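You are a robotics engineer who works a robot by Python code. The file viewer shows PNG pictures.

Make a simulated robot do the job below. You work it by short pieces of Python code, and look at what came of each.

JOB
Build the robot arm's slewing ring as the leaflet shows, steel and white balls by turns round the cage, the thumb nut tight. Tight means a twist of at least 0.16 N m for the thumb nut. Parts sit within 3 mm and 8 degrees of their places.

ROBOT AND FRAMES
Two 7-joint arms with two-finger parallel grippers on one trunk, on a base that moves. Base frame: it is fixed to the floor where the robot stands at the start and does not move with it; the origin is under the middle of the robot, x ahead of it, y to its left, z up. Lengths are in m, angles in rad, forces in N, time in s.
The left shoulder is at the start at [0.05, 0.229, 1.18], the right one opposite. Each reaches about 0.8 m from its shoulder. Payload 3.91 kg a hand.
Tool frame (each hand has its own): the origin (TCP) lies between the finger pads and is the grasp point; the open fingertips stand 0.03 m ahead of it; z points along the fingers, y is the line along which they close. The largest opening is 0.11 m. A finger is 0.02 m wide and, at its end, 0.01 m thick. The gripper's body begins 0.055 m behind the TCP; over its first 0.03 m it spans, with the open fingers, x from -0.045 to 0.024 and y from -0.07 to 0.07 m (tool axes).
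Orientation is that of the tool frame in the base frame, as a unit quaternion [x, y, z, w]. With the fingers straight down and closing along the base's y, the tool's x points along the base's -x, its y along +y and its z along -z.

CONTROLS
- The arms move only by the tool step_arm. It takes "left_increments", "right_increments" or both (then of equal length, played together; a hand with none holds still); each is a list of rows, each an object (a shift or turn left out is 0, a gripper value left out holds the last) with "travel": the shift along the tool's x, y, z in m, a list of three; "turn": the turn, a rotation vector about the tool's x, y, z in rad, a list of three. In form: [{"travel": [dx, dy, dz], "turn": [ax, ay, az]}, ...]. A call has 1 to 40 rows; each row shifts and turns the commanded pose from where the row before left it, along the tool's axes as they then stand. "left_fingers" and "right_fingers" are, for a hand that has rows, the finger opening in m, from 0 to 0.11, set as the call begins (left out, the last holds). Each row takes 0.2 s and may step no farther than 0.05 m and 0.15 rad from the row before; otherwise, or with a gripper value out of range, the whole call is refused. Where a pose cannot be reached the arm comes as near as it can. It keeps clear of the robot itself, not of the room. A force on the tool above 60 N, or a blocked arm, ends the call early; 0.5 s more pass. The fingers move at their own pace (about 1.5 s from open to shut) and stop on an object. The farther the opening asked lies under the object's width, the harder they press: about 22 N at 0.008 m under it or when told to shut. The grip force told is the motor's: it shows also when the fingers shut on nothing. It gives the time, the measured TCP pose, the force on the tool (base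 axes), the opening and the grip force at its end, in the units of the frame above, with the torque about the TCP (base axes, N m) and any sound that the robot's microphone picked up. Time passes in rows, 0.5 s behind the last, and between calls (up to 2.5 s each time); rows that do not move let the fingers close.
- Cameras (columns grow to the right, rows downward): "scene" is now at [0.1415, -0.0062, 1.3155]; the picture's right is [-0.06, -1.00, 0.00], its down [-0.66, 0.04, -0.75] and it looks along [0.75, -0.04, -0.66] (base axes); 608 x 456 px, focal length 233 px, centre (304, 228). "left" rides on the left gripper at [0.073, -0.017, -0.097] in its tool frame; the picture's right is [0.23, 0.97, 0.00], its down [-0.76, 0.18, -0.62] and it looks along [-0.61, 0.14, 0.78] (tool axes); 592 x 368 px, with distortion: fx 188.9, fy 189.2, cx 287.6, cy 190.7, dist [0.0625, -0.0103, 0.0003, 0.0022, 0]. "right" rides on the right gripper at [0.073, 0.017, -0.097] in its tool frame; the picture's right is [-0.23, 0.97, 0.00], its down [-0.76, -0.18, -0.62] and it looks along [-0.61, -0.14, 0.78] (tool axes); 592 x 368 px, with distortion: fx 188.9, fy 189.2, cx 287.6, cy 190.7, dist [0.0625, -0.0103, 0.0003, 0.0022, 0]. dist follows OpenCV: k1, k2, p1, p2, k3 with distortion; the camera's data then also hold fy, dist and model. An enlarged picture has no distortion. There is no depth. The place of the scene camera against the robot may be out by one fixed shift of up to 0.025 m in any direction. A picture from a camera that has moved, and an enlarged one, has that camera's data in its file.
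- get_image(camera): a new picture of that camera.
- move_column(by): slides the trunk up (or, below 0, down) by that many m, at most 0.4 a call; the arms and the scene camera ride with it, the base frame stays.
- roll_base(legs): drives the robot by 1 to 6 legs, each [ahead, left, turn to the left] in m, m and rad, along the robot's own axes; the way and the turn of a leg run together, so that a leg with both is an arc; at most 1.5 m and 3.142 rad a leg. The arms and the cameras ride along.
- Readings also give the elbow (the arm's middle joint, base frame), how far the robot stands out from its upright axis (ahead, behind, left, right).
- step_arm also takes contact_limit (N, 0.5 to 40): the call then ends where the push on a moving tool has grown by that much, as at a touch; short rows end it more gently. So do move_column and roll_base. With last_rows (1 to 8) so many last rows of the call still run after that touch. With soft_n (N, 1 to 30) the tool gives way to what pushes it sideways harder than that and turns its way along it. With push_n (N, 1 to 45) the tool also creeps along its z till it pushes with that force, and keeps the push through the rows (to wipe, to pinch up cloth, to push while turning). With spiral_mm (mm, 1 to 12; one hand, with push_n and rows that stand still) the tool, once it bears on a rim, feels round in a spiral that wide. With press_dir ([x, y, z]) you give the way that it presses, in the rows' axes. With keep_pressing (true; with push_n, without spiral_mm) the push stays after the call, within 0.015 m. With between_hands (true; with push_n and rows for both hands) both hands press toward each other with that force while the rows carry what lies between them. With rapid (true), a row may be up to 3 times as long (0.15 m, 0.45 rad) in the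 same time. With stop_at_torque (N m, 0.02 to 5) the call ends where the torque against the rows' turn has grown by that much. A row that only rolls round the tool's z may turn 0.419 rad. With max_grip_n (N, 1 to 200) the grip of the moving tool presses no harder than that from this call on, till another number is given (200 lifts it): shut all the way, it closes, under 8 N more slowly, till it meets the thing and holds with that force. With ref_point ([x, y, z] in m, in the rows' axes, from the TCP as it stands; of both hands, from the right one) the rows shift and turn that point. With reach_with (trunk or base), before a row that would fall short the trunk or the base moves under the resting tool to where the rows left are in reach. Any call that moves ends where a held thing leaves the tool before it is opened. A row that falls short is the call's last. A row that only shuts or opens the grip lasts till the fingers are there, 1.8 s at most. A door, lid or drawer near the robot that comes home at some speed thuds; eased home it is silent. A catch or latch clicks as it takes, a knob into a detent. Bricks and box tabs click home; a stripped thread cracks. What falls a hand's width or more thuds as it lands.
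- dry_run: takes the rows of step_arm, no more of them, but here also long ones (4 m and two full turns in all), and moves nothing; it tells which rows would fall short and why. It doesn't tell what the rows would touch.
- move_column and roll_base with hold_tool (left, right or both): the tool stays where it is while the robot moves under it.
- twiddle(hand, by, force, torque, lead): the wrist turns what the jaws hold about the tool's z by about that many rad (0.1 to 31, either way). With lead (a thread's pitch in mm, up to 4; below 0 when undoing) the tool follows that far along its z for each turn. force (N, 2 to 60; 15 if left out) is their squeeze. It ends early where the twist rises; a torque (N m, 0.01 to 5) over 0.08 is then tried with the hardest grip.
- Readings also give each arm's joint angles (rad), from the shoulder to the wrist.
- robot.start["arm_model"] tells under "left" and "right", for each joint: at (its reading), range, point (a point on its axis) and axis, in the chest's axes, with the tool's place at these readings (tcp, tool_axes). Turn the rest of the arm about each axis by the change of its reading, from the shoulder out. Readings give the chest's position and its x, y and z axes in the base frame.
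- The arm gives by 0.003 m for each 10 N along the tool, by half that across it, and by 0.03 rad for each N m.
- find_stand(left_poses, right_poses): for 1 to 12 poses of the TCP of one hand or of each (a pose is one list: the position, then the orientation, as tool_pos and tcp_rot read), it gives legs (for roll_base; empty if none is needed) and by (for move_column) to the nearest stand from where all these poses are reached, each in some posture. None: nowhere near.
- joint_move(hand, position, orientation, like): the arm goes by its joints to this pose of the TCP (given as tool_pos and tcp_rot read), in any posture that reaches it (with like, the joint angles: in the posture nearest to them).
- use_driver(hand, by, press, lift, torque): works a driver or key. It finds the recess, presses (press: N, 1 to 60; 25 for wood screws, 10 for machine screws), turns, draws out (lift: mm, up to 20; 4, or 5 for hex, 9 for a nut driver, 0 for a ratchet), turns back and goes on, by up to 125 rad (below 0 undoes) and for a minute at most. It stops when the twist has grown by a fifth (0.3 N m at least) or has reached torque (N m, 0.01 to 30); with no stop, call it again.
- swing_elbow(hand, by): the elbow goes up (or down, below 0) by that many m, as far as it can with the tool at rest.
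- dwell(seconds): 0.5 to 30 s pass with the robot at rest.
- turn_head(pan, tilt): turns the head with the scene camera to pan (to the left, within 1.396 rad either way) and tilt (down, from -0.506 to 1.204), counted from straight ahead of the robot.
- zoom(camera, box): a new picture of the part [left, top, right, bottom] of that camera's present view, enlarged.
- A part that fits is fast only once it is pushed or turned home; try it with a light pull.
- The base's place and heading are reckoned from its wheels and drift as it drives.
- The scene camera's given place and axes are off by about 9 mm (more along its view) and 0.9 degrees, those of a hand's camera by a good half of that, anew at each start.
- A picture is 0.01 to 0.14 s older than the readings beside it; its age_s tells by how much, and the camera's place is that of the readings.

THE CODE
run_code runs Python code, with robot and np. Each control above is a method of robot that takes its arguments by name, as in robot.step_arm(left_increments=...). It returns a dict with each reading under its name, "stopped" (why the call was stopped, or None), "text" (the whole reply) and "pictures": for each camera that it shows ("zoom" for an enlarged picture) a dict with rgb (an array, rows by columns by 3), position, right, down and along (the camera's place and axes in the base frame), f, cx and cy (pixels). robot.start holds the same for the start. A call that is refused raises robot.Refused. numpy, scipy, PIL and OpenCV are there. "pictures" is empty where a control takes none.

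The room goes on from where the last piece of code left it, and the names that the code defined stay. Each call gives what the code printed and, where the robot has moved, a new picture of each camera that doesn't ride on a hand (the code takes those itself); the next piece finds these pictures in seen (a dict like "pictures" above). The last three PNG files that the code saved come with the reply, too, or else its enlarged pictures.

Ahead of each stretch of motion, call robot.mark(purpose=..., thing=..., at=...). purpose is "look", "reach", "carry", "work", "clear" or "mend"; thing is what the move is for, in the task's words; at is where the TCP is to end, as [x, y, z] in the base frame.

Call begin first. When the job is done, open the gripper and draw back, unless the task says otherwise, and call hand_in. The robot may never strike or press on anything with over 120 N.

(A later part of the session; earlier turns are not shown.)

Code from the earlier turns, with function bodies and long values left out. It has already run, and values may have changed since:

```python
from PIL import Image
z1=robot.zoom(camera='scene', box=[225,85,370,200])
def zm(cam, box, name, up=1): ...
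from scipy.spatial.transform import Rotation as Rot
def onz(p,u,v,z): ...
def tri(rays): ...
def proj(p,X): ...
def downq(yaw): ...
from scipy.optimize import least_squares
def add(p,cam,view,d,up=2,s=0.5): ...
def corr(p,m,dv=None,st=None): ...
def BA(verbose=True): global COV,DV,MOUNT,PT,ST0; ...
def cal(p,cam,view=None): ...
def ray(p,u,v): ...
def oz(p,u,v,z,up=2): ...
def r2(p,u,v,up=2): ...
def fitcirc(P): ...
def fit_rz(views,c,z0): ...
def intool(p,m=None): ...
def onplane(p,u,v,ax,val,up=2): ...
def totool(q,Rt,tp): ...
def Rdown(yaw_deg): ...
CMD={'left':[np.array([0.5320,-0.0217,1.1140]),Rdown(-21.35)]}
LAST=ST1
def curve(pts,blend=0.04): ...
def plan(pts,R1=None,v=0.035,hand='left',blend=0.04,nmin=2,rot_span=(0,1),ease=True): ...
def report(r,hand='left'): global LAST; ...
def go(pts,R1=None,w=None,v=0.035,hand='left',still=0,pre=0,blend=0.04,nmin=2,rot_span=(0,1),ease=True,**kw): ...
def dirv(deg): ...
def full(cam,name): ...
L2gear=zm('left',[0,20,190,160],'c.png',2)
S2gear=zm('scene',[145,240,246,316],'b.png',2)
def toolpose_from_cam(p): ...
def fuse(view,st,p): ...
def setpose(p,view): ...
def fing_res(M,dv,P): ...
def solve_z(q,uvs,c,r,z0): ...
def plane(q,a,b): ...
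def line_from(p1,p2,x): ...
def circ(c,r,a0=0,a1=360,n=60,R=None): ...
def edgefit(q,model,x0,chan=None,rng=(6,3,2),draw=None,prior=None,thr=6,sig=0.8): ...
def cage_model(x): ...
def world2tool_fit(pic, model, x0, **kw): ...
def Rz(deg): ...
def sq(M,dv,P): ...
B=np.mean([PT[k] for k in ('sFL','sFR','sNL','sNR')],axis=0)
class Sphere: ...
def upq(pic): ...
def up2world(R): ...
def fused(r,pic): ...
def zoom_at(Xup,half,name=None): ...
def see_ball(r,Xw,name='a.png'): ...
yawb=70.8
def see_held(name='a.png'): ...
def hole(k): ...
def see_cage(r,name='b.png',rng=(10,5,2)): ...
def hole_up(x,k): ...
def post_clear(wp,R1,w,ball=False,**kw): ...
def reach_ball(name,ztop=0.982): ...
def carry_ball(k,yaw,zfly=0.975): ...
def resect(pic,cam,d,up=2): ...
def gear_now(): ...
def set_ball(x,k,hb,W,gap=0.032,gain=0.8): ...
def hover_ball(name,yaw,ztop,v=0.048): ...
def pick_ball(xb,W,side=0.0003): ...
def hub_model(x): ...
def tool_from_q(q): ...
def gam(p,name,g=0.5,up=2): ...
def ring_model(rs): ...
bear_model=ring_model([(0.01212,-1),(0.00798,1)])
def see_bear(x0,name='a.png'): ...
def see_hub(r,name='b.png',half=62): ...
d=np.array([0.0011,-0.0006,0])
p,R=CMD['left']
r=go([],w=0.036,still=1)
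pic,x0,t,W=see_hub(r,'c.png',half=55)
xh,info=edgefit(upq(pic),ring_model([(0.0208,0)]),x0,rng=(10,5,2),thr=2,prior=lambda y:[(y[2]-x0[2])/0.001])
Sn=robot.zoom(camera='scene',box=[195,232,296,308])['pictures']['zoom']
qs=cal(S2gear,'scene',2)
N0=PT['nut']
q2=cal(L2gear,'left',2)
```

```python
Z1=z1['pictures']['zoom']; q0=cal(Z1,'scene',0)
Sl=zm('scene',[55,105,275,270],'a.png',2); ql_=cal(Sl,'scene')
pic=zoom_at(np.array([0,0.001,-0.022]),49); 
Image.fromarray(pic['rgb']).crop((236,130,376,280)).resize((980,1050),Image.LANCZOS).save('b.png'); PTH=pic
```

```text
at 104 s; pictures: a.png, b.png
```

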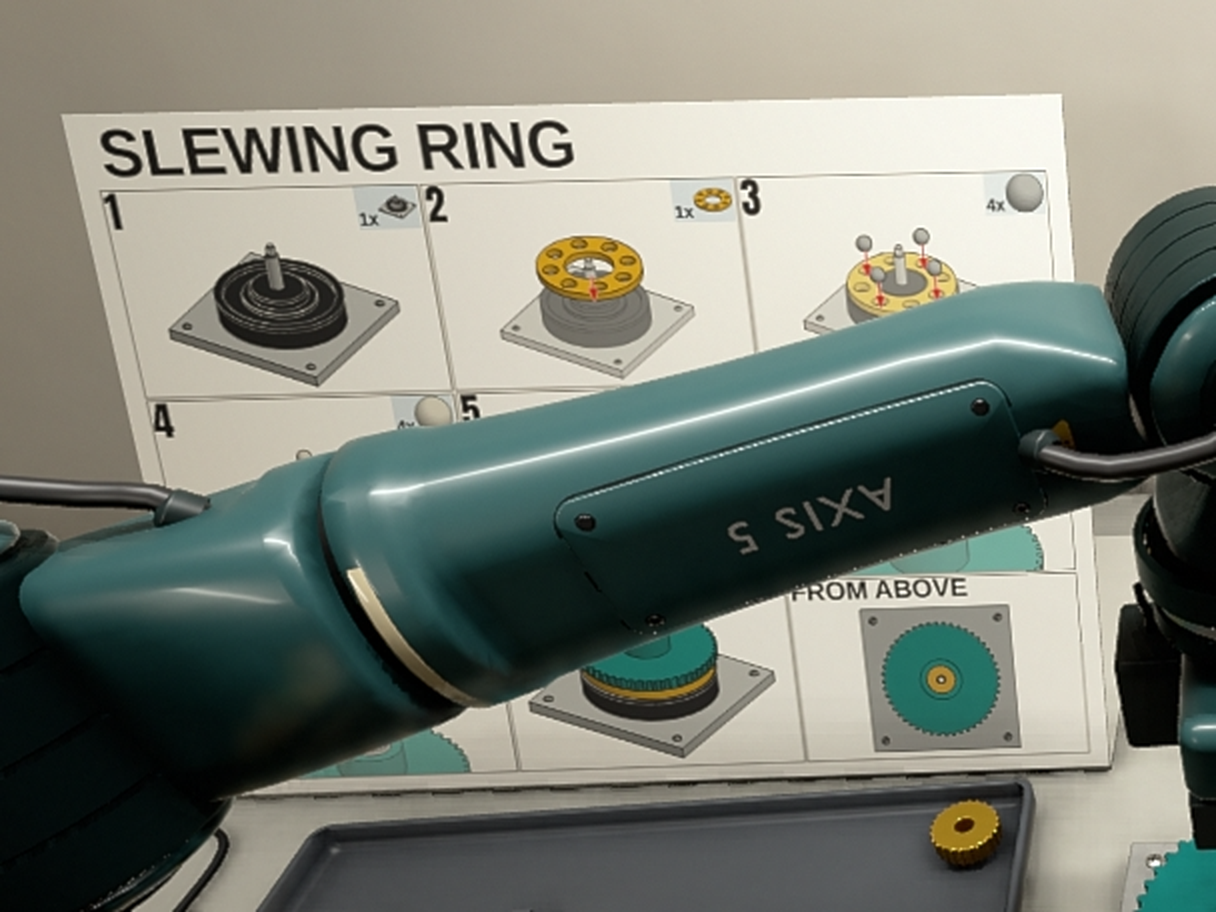

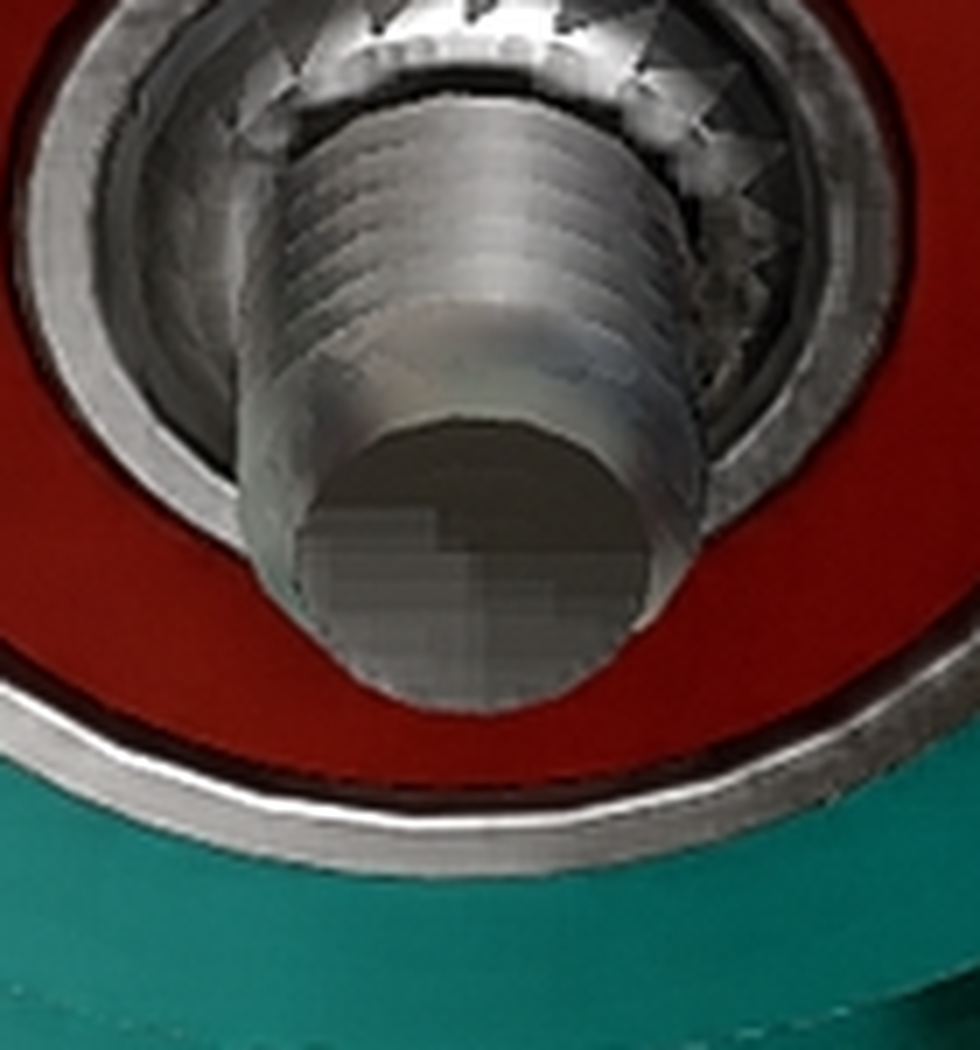

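```python
for nme,a,b in [('TR',(560,58),(1062,94)),('TL',(69,20),(62,114))]:
    X,e=tri([ray(q0,*a),r2(ql_,*b)]); print(nme,X,e,'n from nut',((X-N0)@dirv(-19.2)).round(3),'l',((X-N0)@dirv(70.8)).round(3))
X=oz(ql_,1111,767,0.864); print('BR',X,((X-N0)@dirv(-19.2)).round(3),((X-N0)@dirv(70.8)).round(3))
q=upq(PTH); c=np.array([-0.0005,0.0012,0])
zs=[solve_z(q,[((236+470/7)*2,(130+v/7)*2)],c,0.0039,-0.024) for v in (95,137,178,220,262,302)]
print(np.array(zs),np.diff(zs))
print(CMD['left'][0],LAST['left_tool_pos'],LAST['left_grip_width'],LAST['time'])
```

```text
TR [ 0.8995 -0.1885  1.1253] [0.000285546718827701, 0.00028554671882761524] n from nut 0.195 l -0.065
TL [1.0596 0.2051 1.1233] [5.6629661498951396e-05, 5.6629661498924575e-05] n from nut 0.217 l 0.359
BR [ 0.7595 -0.1341  0.864 ] 0.045 -0.06
[-0.0256 -0.0242 -0.0229 -0.0216 -0.0203 -0.0191] [0.0014 0.0013 0.0013 0.0013 0.0012]
[ 0.6061 -0.1681  0.9605] [0.6071, -0.1686, 0.9615] 0.0356 104.0
at 104 s; pictures: none, as the robot has not moved
```

```python
THING='thumb nut'
NUT=np.array([0.7368,-0.0624,0.8785])
p,R=CMD['left']; hov=NUT+[0,0,0.03+0.010]
w2=p+0.85*(hov-p); w2[2]=0.972
wp=[np.r_[p[:2],0.99],w2,hov+[0,0,0.02],hov]; kw=dict(v=0.04,blend=0.03)
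print(post_clear(wp,Rdown(yawb),0.036,**kw))
robot.mark(purpose='reach',thing='thumb nut',at=list(NUT+[0,0,0.026]))
r=go(wp,Rdown(yawb),**kw)
print(r['left_joint angles'],r['left_elbow'])
t=np.array(r['left_tool_pos']); W=up2world(Rot.from_quat(r['left_tcp_rot']))
pic=zoom_at(W.inv().apply(NUT-t),70,'a.png'); t,R=fused(r,pic); W=up2world(R); x0=W.inv().apply(NUT-t); print(x0,t)
S17=zm('scene',[255,240,325,293],'b.png',2)
R17=zm('right',[340,90,490,184],'c.png',2)
```

```text
(np.float64(0.0079), 8)
t 106.0 stopped None | pos [ 0.7345 -0.0627  0.9169] err mm [-2.3 -0.3 -1.6] roterr [0.0044 0.0007 0.0013] | F [-0.3, 0.4, 0.0] T [-0.04, -0.05, 0.04] | w 0.0356 g 0.1
   >> left joints allow a turn about the tool's z of: [2.269, -3.84]
[1.281, 0.606, -1.367, 1.459, -1.812, 1.585, -0.703] [0.6118, 0.2104, 1.1082]
[ 0.0009 -0.0026 -0.0385] [ 0.7341 -0.0626  0.917 ]
at 106 s; pictures: scene, a.png, b.png, c.png
```

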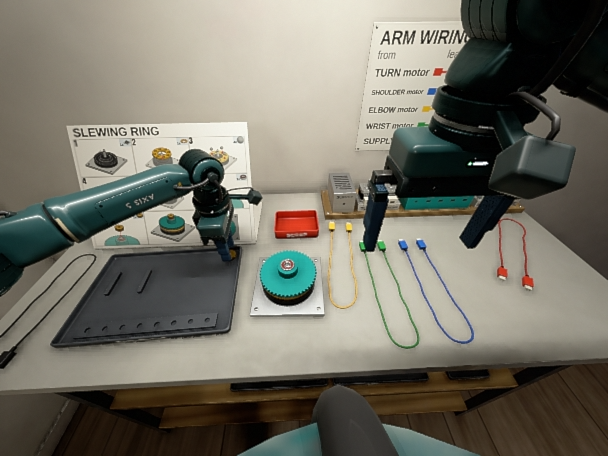

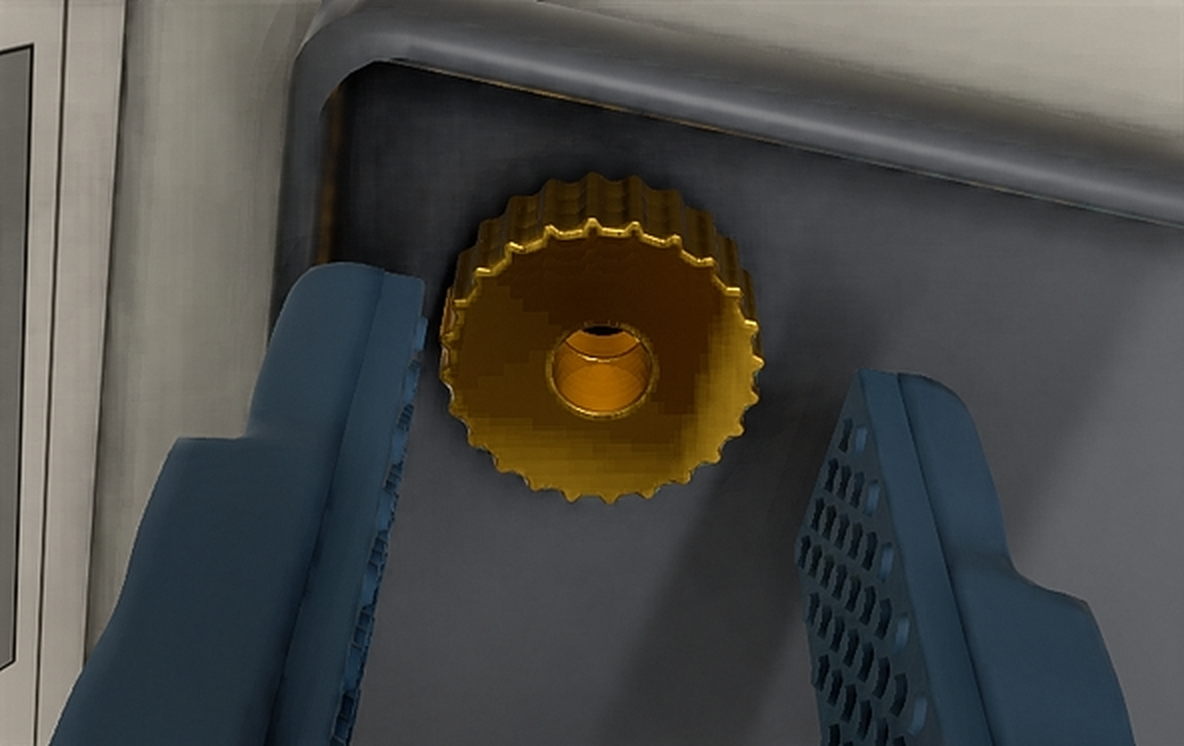

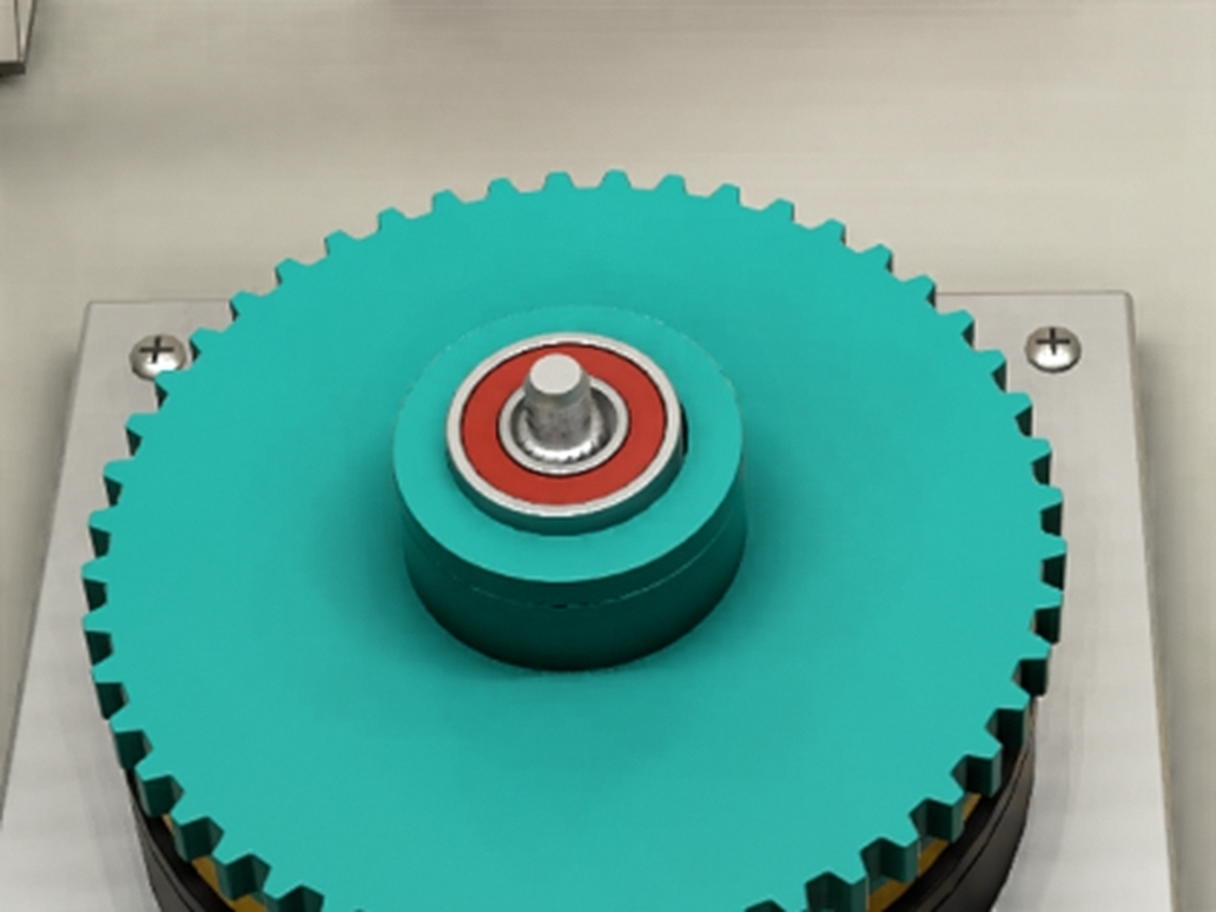

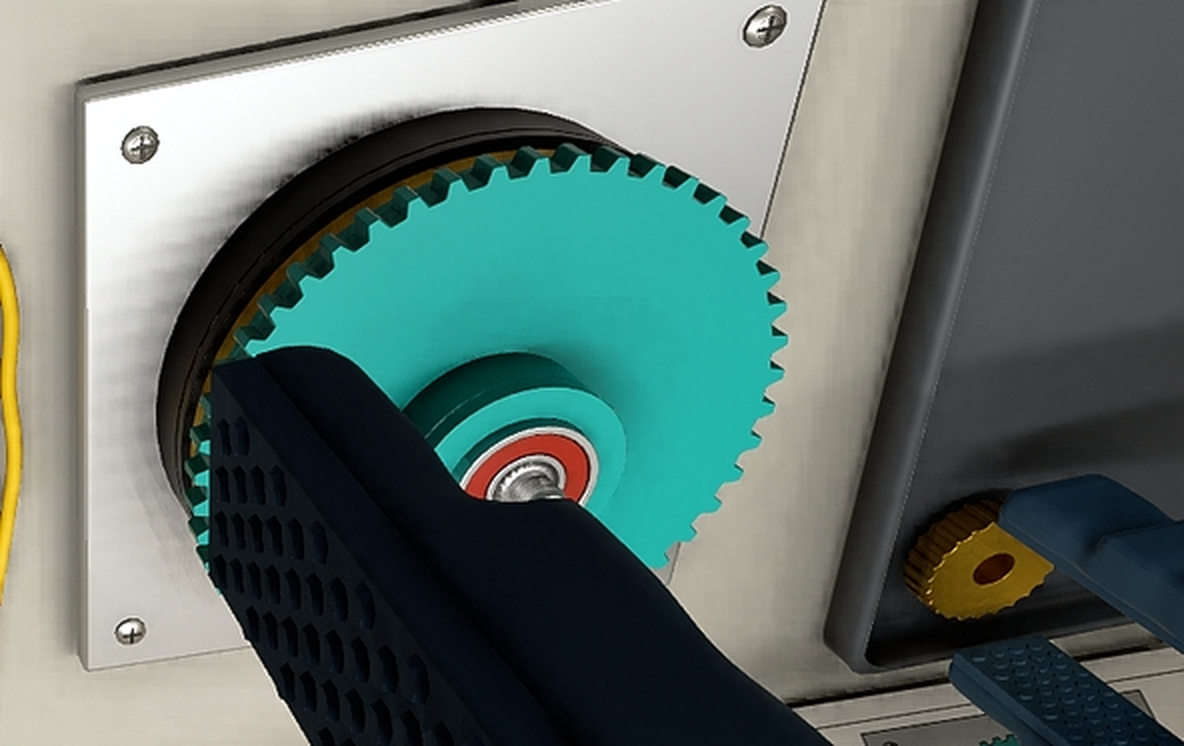

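```python
q=upq(pic); PN=pic
tips=[(592,219),(635,223),(676,236),(712,260),(739,290),(757,325),(764,362),(759,399),(745,433),(719,462),(686,484),(649,498),(610,503),(570,502),(532,491),(497,471),(469,444),(450,412),(441,376)]
for z in (-0.0375,-0.0385,-0.0395): print(z,fitcirc([oz(q,u,v,z) for u,v in tips]),fitcirc([oz(q,u,v,z) for u,v in [(549,371),(657,371),(603,321),(603,420)]]))
for zz in (-0.0405,-0.042,-0.044):
    print(zz,'far wall inner',oz(q,313,200,zz),'ridge',oz(q,297,200,zz),'outer',oz(q,279,200,zz),'right inner',oz(q,600,101,zz))
qs=resect(S17,'scene',dict(sFR=(1053,348),sFL=(158,355),tip=(555,374)))
xs,info=edgefit(qs,hub_model,[*B[:2],0.932],rng=(8,4,2),thr=2,prior=lambda y:[(y[0]-B[0])/0.0001,(y[1]-B[1])/0.0001]); print('hub',xs,info)
xs,info=edgefit(qs,bear_model,[*B[:2],0.935,0,0],chan=[1,-.5,-.5],rng=(8,4,2),thr=2,prior=lambda y:[(y[0]-B[0])/0.0001,(y[1]-B[1])/0.0001]); print('bearing',xs,info)
qr=resect(R17,'right',dict(sNR=(140,145),sNL=(764,26),sFR=(130,631)))
ql=cal(setpose(pic,15) or pic,'left') if False else None
print('nut by right cam',oz(qr,994,568,0.8785))
```

```text
-0.0375 (array([-0.0001, -0.0019]), np.float64(0.014737283129436948), np.float64(8.334379144280146e-05)) (array([-0.0001, -0.0017]), np.float64(0.005027749882322451), np.float64(0.00010387492936853939))
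-0.0385 (array([ 0.0004, -0.0018]), np.float64(0.014851241961062503), np.float64(8.398826308744964e-05)) (array([ 0.0005, -0.0016]), np.float64(0.00506662791006088), np.float64(0.00010467816192382601))
-0.0395 (array([ 0.001 , -0.0017]), np.float64(0.014965200792688071), np.float64(8.463273473209489e-05)) (array([ 0.001 , -0.0015]), np.float64(0.005105505937799266), np.float64(0.00010548139447911149))
-0.0405 far wall inner [-0.0095 -0.0294 -0.0405] ridge [-0.0092 -0.0307 -0.0405] outer [-0.0088 -0.0323 -0.0405] right inner [-0.0234 -0.007  -0.0405]
-0.042 far wall inner [-0.0088 -0.0296 -0.042 ] ridge [-0.0085 -0.0309 -0.042 ] outer [-0.0081 -0.0325 -0.042 ] right inner [-0.0229 -0.0069 -0.042 ]
-0.044 far wall inner [-0.0078 -0.0298 -0.044 ] ridge [-0.0075 -0.0311 -0.044 ] outer [-0.0072 -0.0327 -0.044 ] right inner [-0.0221 -0.0067 -0.044 ]
resect [ 0.0002  0.0005  0.001  -0.0002 -0.0001 -0.    ] 0.5
hub [ 0.6045 -0.1689  0.9312] (102, 138, 0.48)
bearing [ 0.6046 -0.1684  0.9343  0.0061  0.0138] (89, 96, 0.21)
resect [-0.0001 -0.0005  0.0004  0.0001  0.      0.0001] 0.3
nut by right cam [ 0.7364 -0.0626  0.8785]
at 106 s; pictures: none, as the robot has not moved
```

```python
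p,R=CMD['left']; d=W.apply([0.0004,-0.0008,0])+[0,0,-0.014]
r=go([p+d*[1,1,0.35],p+d],v=0.005,blend=0.004,contact_limit=3)
pic=zoom_at(np.array([0,0,-0.025]),60,'a.png')
```

```text
t 107.0 stopped None | pos [ 0.7355 -0.0628  0.9048] err mm [-2.2 -0.5  0.3] roterr [ 0.0023 -0.0033  0.0013] | F [-0.2, -0.2, 2.5] T [-0.03, -0.05, -0.02] | w 0.0355 g 0.0
   >> left joints allow a turn about the tool's z of: [2.269, -4.014]
at 107 s; pictures: scene, a.png
```

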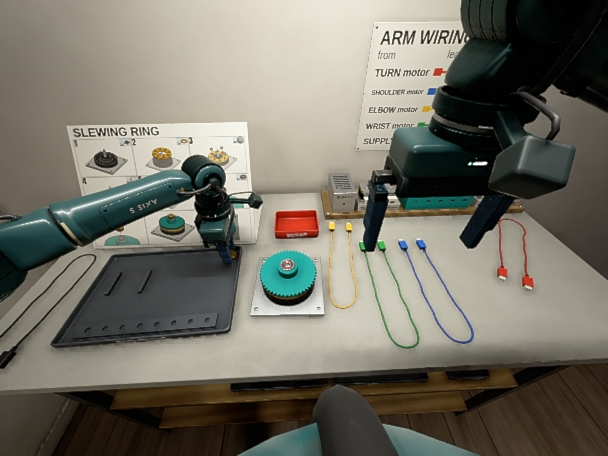

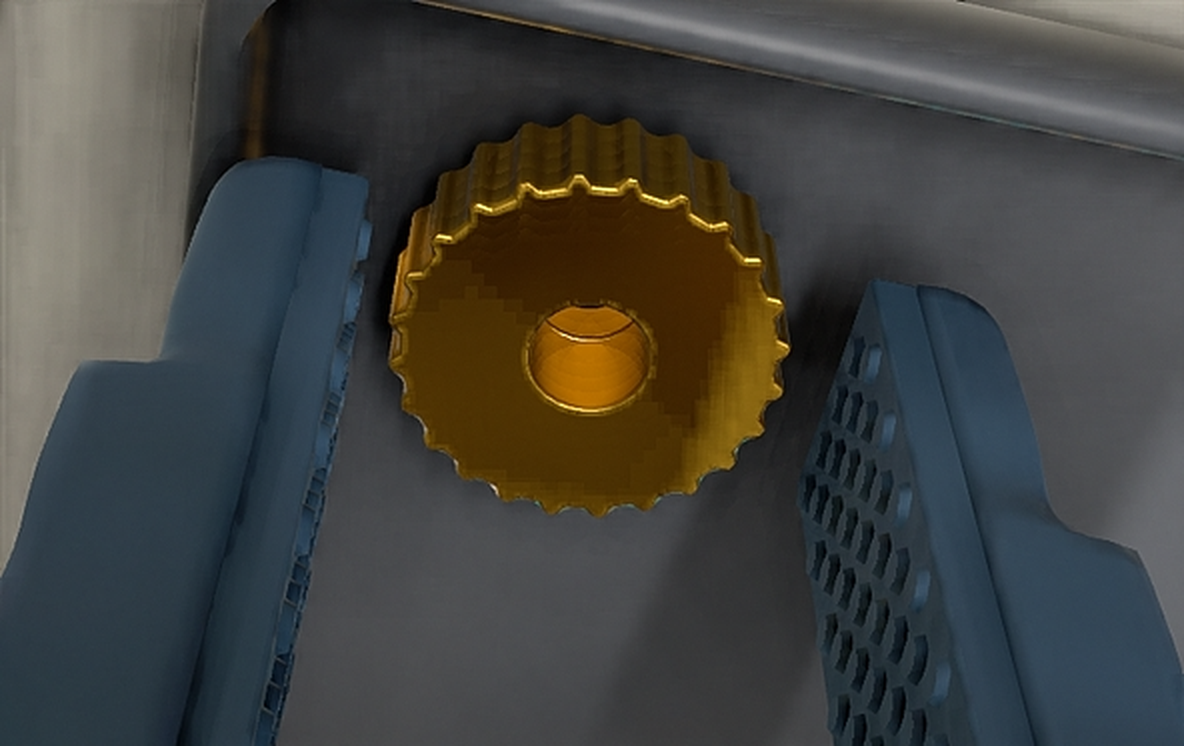

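```python
r=go([],w=0.018,still=1)
robot.mark(purpose='carry',thing='thumb nut',at=[0.6046,-0.168,0.982])
p,R=CMD['left']
r=go([p+[0,0,0.02]],v=0.014)
pic=zoom_at(np.array([0,0,-0.026]),49,'a.png'); PN=pic
Rn=zm('right',[430,125,500,169],'b.png',2)
Sn=zm('scene',[205,225,265,270],'c.png',2)
```

```text
t 107.6 stopped None | pos [ 0.7373 -0.0642  0.9042] err mm [-0.4 -1.9 -0.3] roterr [-0.0005 -0.0028  0.0013] | F [0.6, -1.5, 4.1] T [-0.01, -0.02, -0.01] | w 0.0286 g 21.7
   >> left joints allow a turn about the tool's z of: [2.269, -4.014]
t 108.5 stopped None | pos [ 0.7361 -0.0604  0.9219] err mm [-1.6  1.9 -2.6] roterr [ 0.0016  0.0012 -0.0015] | F [0.3, 0.1, -1.2] T [0.0, 0.0, -0.01] | w 0.0286 g 21.8
   >> left joints allow a turn about the tool's z of: [2.269, -3.84]
at 108 s; pictures: scene, a.png, b.png, c.png
```

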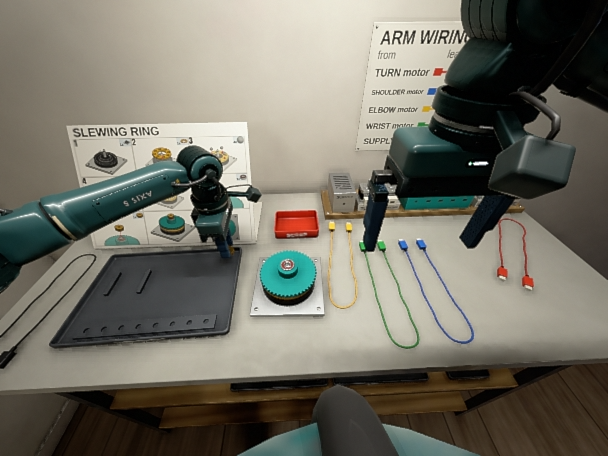

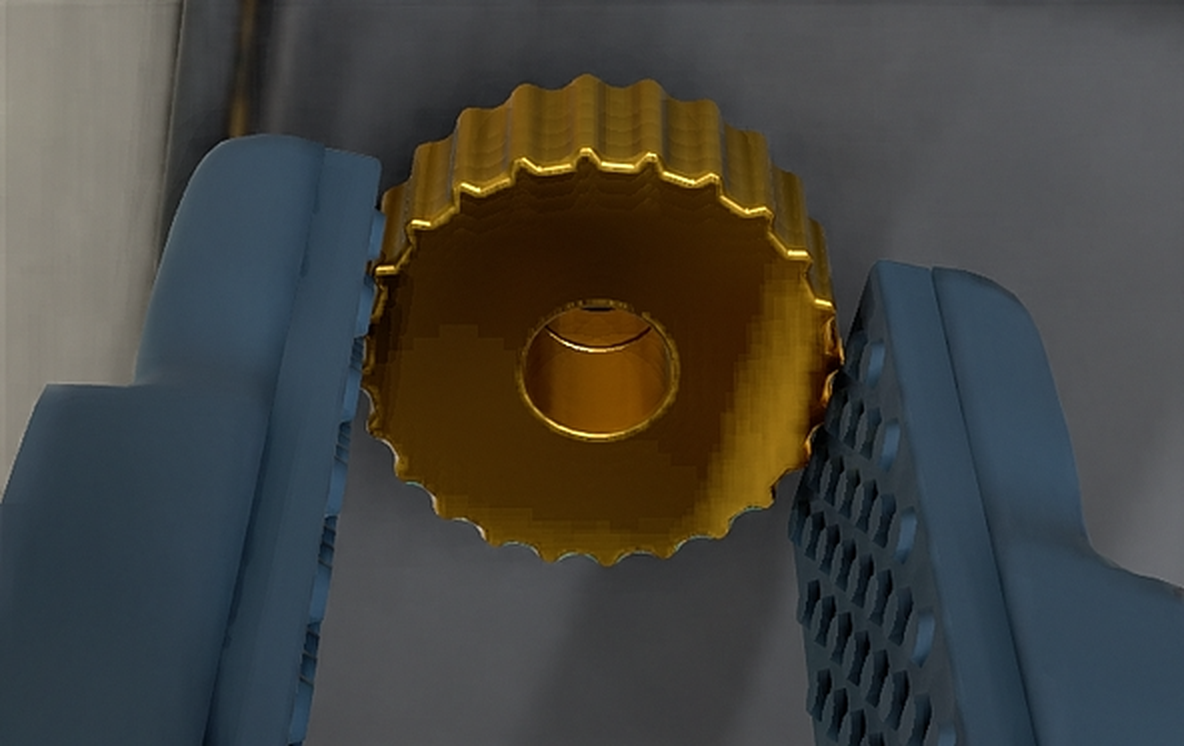

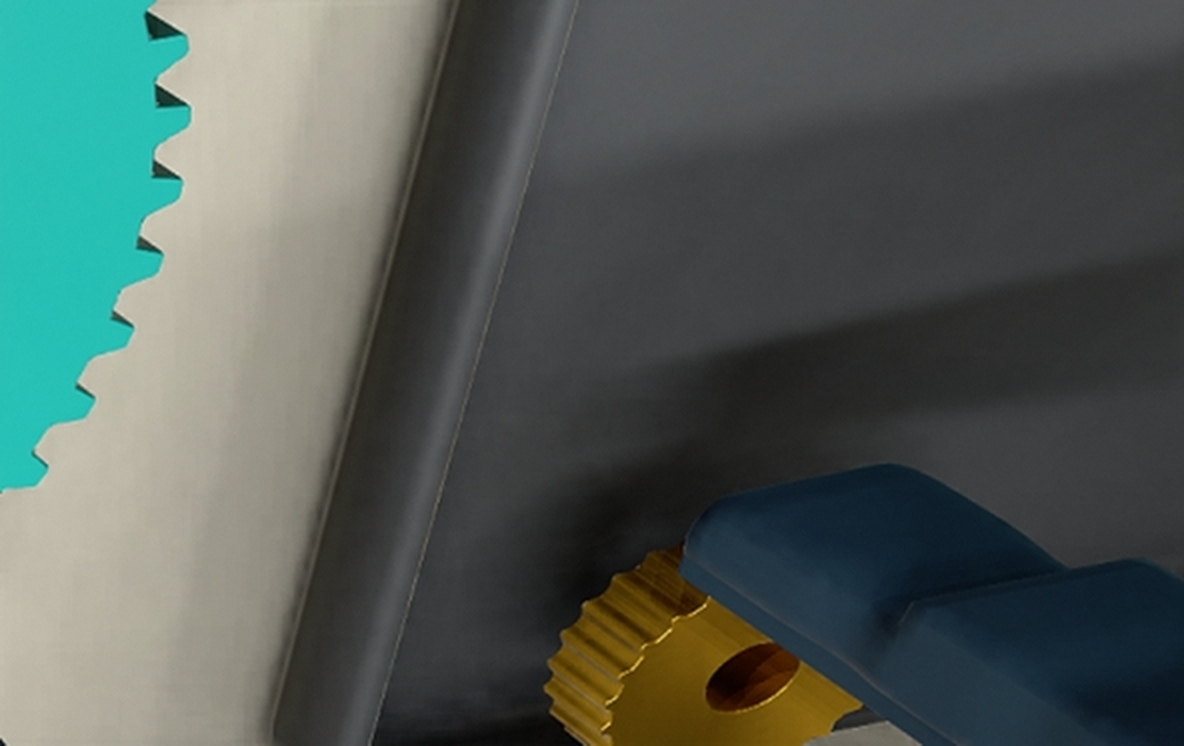

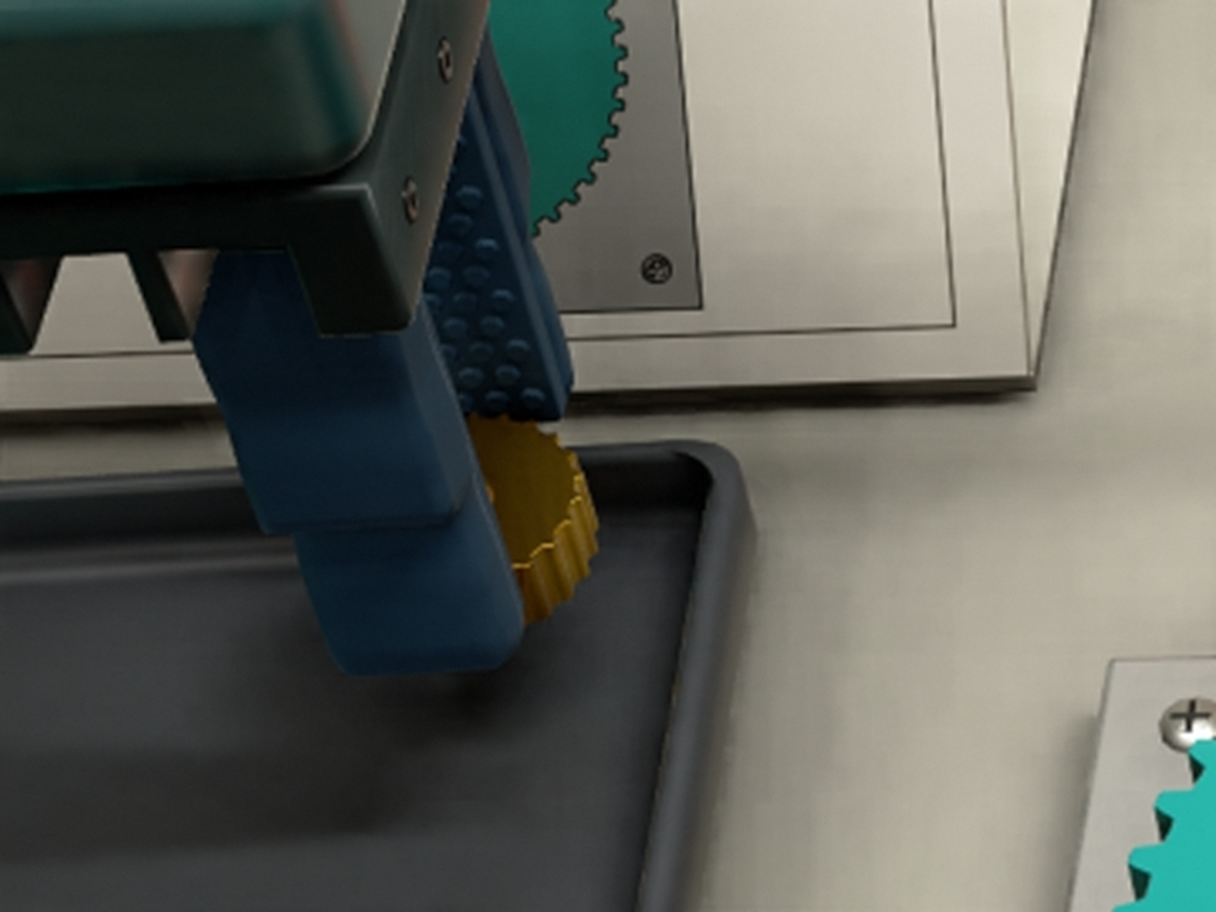

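```python
q=upq(PN)
top=[(588,149),(653,155),(715,175),(768,208),(808,253),(832,303),(519,159),(459,185),(410,221),(376,270),(607,567),(667,559),(722,541),(771,510),(807,468),(548,562),(490,545),(440,515),(398,475),(369,430)]
def fit_nut(q,top,r0=0.0149):
    def res(y):
        n=np.array([y[3],y[4],1.]); out=[]
        for u,v in top:
            o,d=r2(q,u,v); X=o+d*((y[:3]-o)@n)/(d@n); out.append((np.linalg.norm(X-y[:3])-r0)/0.0001)
        return np.r_[out,(y[2]+0.026)/0.001,y[3]/0.02,y[4]/0.02]
    s=least_squares(res,[0,0,-0.026,0,0],x_scale=0.001); return s.x,np.std(s.fun)
xn,e=fit_nut(q,top); print(xn,e)
print('knurl bottom',solve_z(q,[(586,74),(653,80),(714,100),(523,84),(462,110)],xn,0.0149,-0.036))
yawn=135
p,R=CMD['left']; hov=np.array([0.6048,-0.1679,0.992])-Rz(yawn).apply([xn[0],xn[1],0])
w1=p+0.1*(hov-p); w1[2]=0.985; w2=p+0.7*(hov-p); w2[2]=1.006
rows,_,_=plan([w1,w2,hov],Rdown(yawn),v=0.035,blend=0.04,rot_span=(0.08,0.95)); print(len(rows),robot.dry_run(left_increments=rows)['text'])
r=go([w1,w2,hov],Rdown(yawn),v=0.035,blend=0.04,rot_span=(0.08,0.95))
print(r['left_joint angles'])
PN2=zoom_at(np.array([0,0,-0.026]),49,'a.png')
pic,x0,t,W=see_hub(r); print(x0,t)
xh,info=edgefit(upq(pic),ring_model([(0.0208,0)]),x0,rng=(10,5,2),thr=2,prior=lambda y:[(y[2]-x0[2])/0.0005]); print('hub',xh,info)
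L18=zm('left',[90,0,480,243],'c.png',2); fuse(18,r,L18); setpose(L18,18)
```

```text
[ 0.0004  0.0001 -0.0274  0.0053 -0.0158] 0.5585487033735108
knurl bottom -0.03735031755167786
13 every row is in reach
t 111.4 stopped None | pos [ 0.604  -0.1672  0.9925] err mm [-1.2  0.9  0.5] roterr [ 0.0023  0.0055 -0.005 ] | F [1.3, 0.0, -0.2] T [0.0, -0.02, -0.03] | w 0.0286 g 21.7
   >> left joints allow a turn about the tool's z of: [3.84, -2.094]
[1.379, 0.347, -1.34, 1.688, -1.728, 1.756, 0.89]
[-0.0017 -0.0006 -0.0601] [ 0.6033 -0.1674  0.9921]
hub [-0.0015  0.0003 -0.061 ] (32, 48, 0.13)
fuse diff [-1.3 -0.4 -0.8] [0.0006 0.0001 0.0019]
at 111 s; pictures: scene, a.png, b.png, c.png
```

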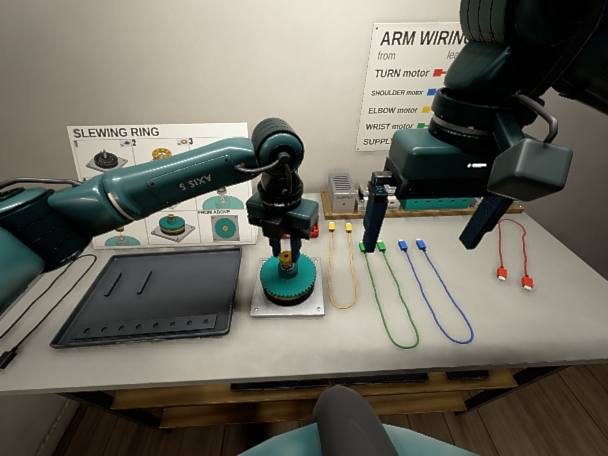

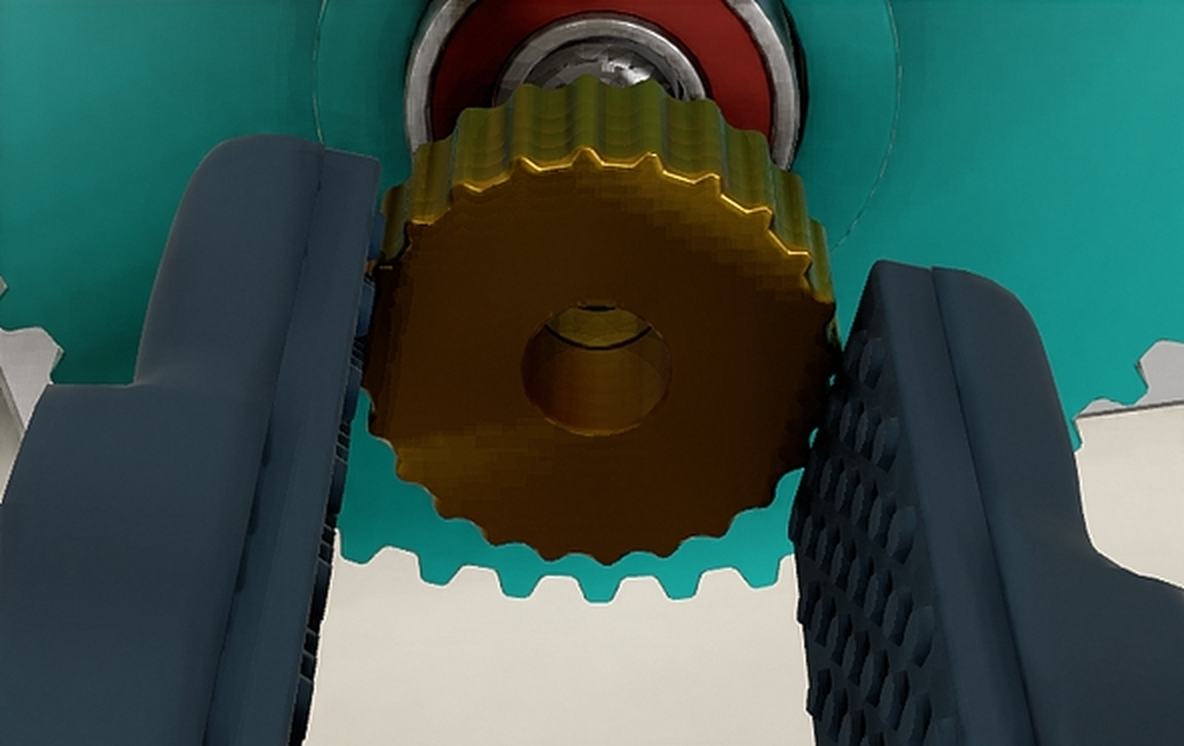

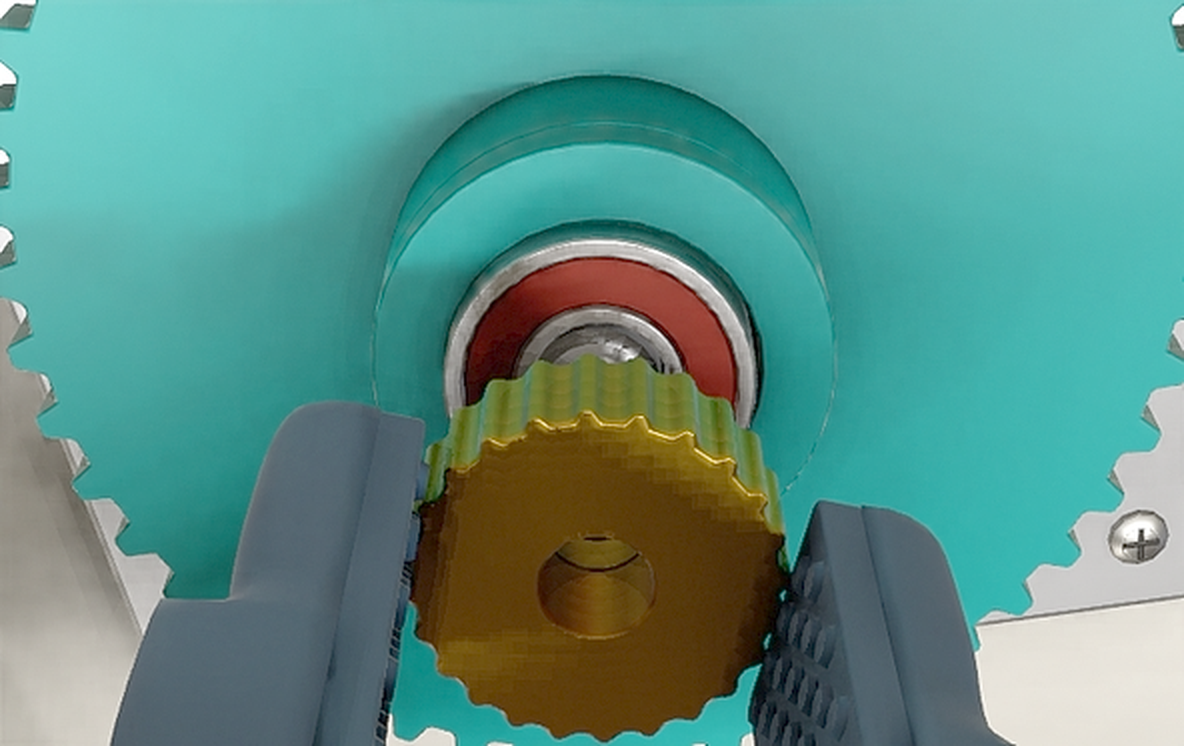

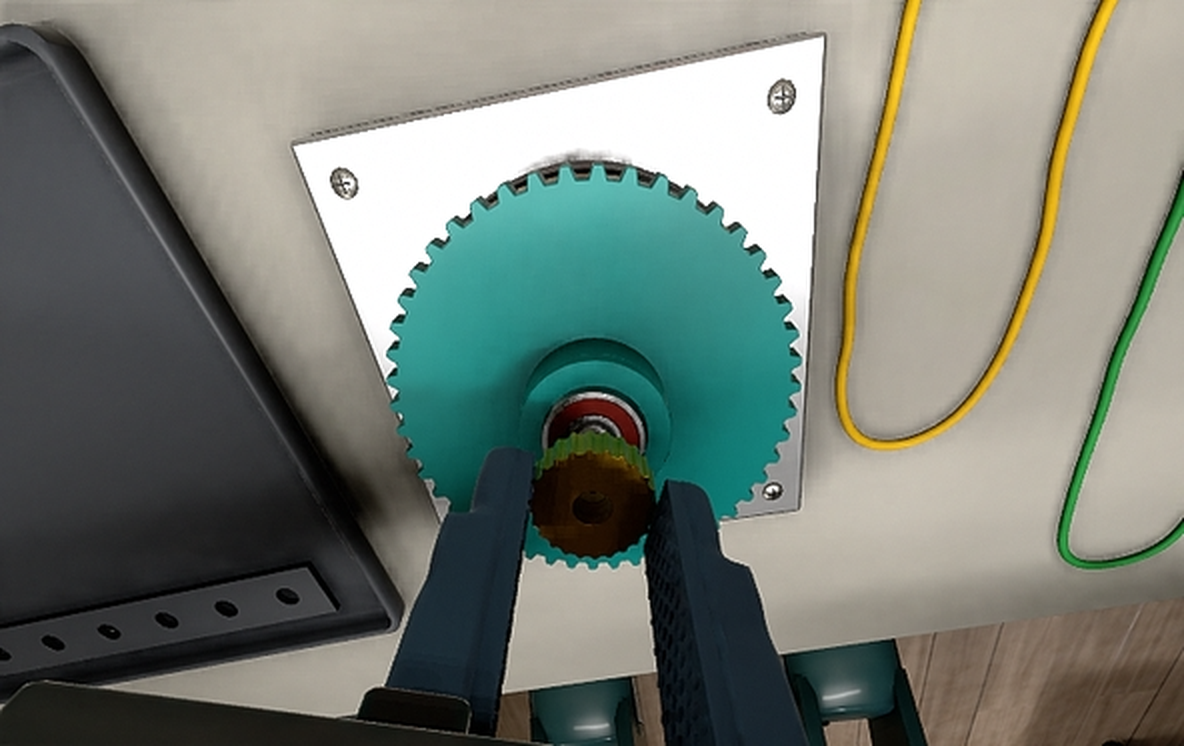

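```python
ql=resect(L18,'left',dict(sFL=(344,183),sFR=(781,96),sNR=(772,491)))
f,M=tool_from_q(ql); xn0=np.array([0.0001,0.0001,-0.0268])
print('nut top',f(xn0),'nut bottom',f(xn0+[0,0,-0.015]),'hub',f(xh),'post',B,'tilt',M[:,2])
xb2,info=edgefit(upq(pic),bear_model,[xh[0],xh[1],xh[2]+0.003],chan=[1,-.5,-.5],rng=(8,4,2),thr=2,prior=lambda y:[(y[2]-xh[2]-0.003)/0.0003]); print(xb2,info,f(xb2))
S18=zm('scene',[255,230,325,283],'a.png',2); gam(S18,'a.png',0.7)
R18=zm('right',[360,115,450,171],'b.png',2); gam(R18,'b.png',0.7)
```

```text
resect [-0.      0.     -0.0005  0.0001 -0.      0.0002] 0.3
nut top [ 0.6032 -0.1673  0.9654] nut bottom [ 0.6031 -0.1673  0.9504] hub [ 0.604  -0.1685  0.9313] post [ 0.6046 -0.168   0.8725] tilt [ 0.0056 -0.0026  1.    ]
[-0.0006  0.0002 -0.0604] (47, 96, 0.21) [ 0.6034 -0.1678  0.9319]
at 111 s; pictures: a.png, b.png
```

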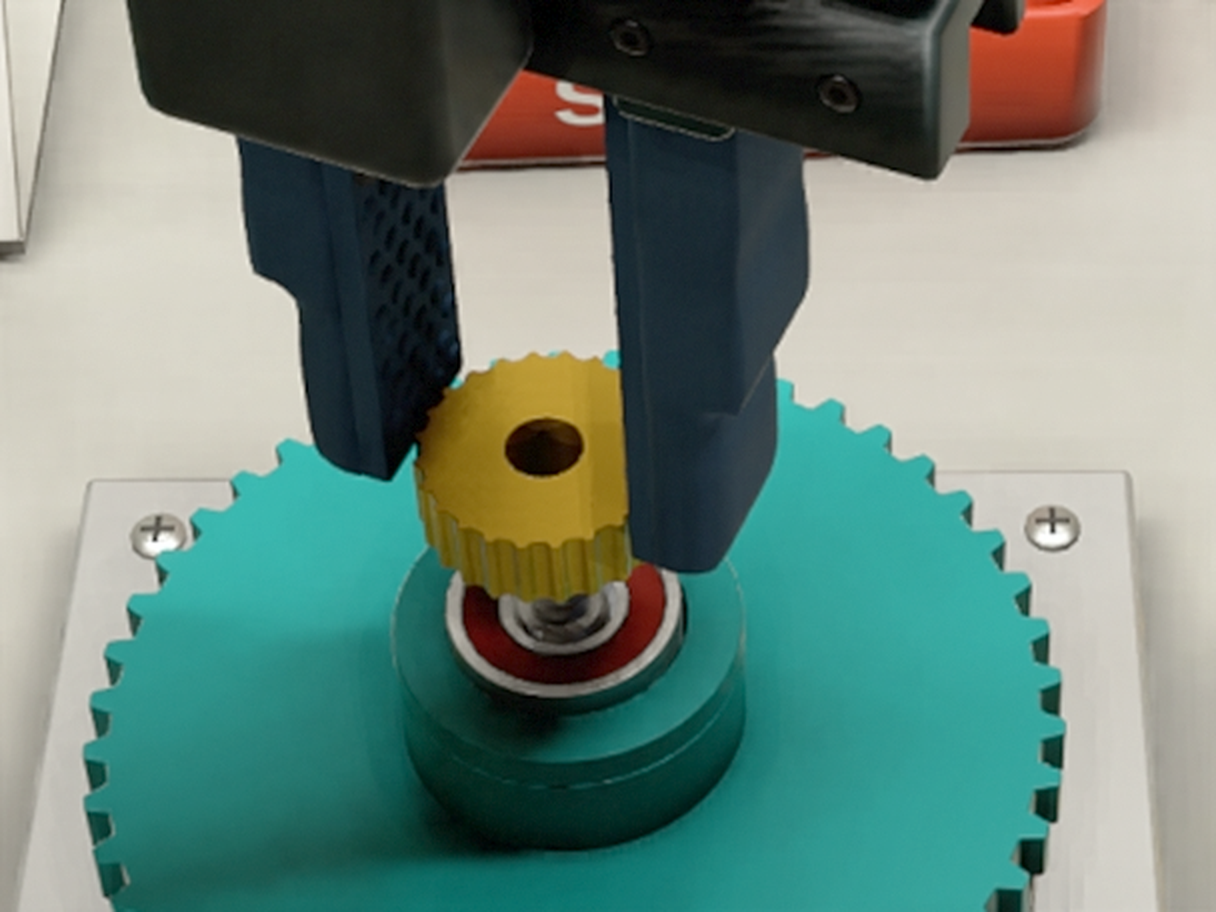

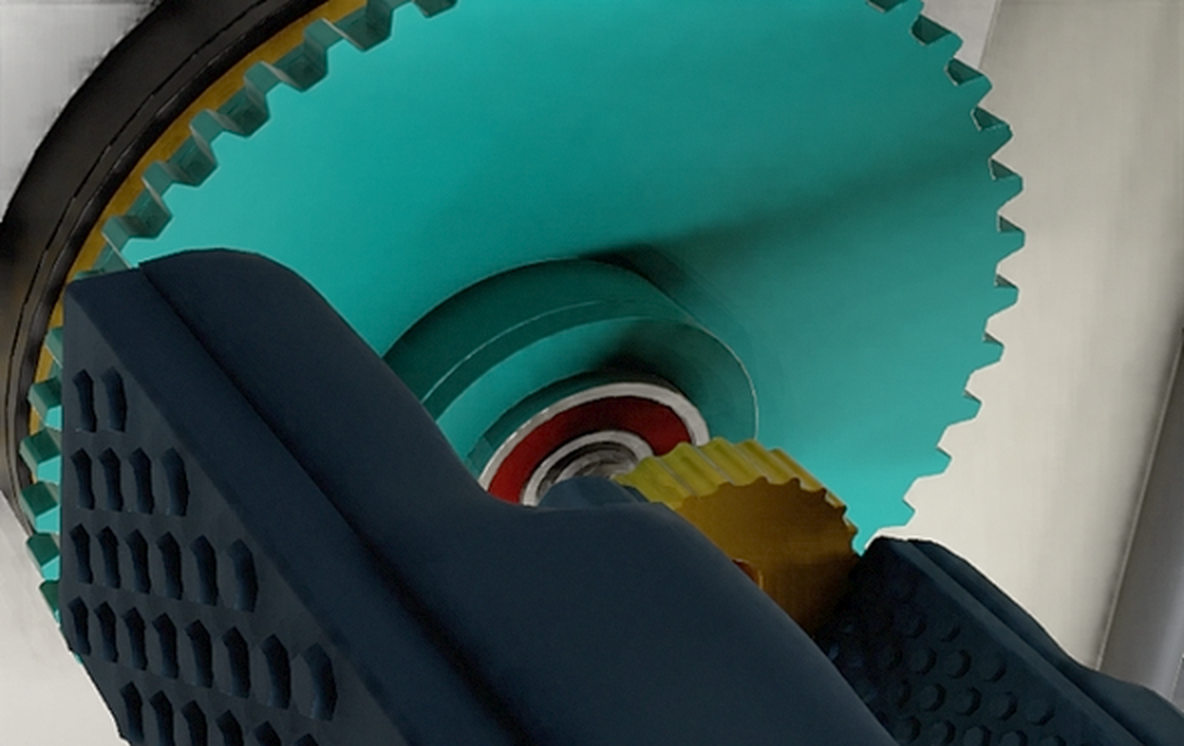

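```python
qs=resect(S18,'scene',dict(sFR=(1053,527),sFL=(159,534)))
o,dv=r2(upq(PN2),597,371); X,e=tri([r2(qs,544,447),(f(o),M@dv)]); print('nut hole',X,e)
c=(X[:2]+f(xn0)[:2])/2; d=np.r_[(B[:2]+[-0.0002,-0.0001]-c)*0.9,0]; print('corr',d)
assert np.linalg.norm(d)<0.003
robot.mark(purpose='carry',thing='thumb nut',at=[0.6046,-0.168,0.982])
p,R=CMD['left']; PRE=p.copy()
r=go([p+d+[0,0,-0.003],p+d+[0,0,-0.017]],Rot.from_rotvec([-0.002,-0.004,0])*R,v=0.002,blend=0.001,ease=False,contact_limit=3,rot_span=(0,0.25))
S19=zm('scene',[255,230,325,283],'a.png',2); gam(S19,'a.png',0.7)
pic,x0,t,W=see_hub(r,half=55); print(x0,t)
xh,info=edgefit(upq(pic),ring_model([(0.0208,0)]),x0,rng=(10,5,2),thr=2,prior=lambda y:[(y[2]-x0[2])/0.001]); print('hub',xh,info)
```

```text
resect [-0.0002  0.0004  0.0007  0.      0.0001 -0.0001] 0.4
nut hole [ 0.603  -0.1671  0.9648] [1.0251760975849402e-05, 1.0251760975863024e-05]
corr [ 0.0011 -0.0008  0.    ]
t 112.9 stopped stopped in row 5 (left hand): the force on the tool changed by as much as was asked; the commanded pose now lies on the row's line, as far along as the tool got | pos [ 0.6041 -0.1698  0.985 ] err mm [-2.2 -1.  10. ] roterr [ 0.0012  0.0021 -0.005 ] | F [0.7, 0.7, -0.1] T [0.02, 0.01, -0.01] | w 0.0286 g 22.1
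   >> left joints allow a turn about the tool's z of: [3.84, -2.094]
   >> stopped in row 5 (left hand): the force on the tool changed by as much as was asked; the commanded pose now lies on the row's line, as far along as the tool got
[ 0.0003 -0.     -0.0538] [ 0.6047 -0.1683  0.9858]
hub [ 0.0004  0.0002 -0.0542] (28, 48, 0.23)
at 113 s; pictures: scene, a.png, b.png
```

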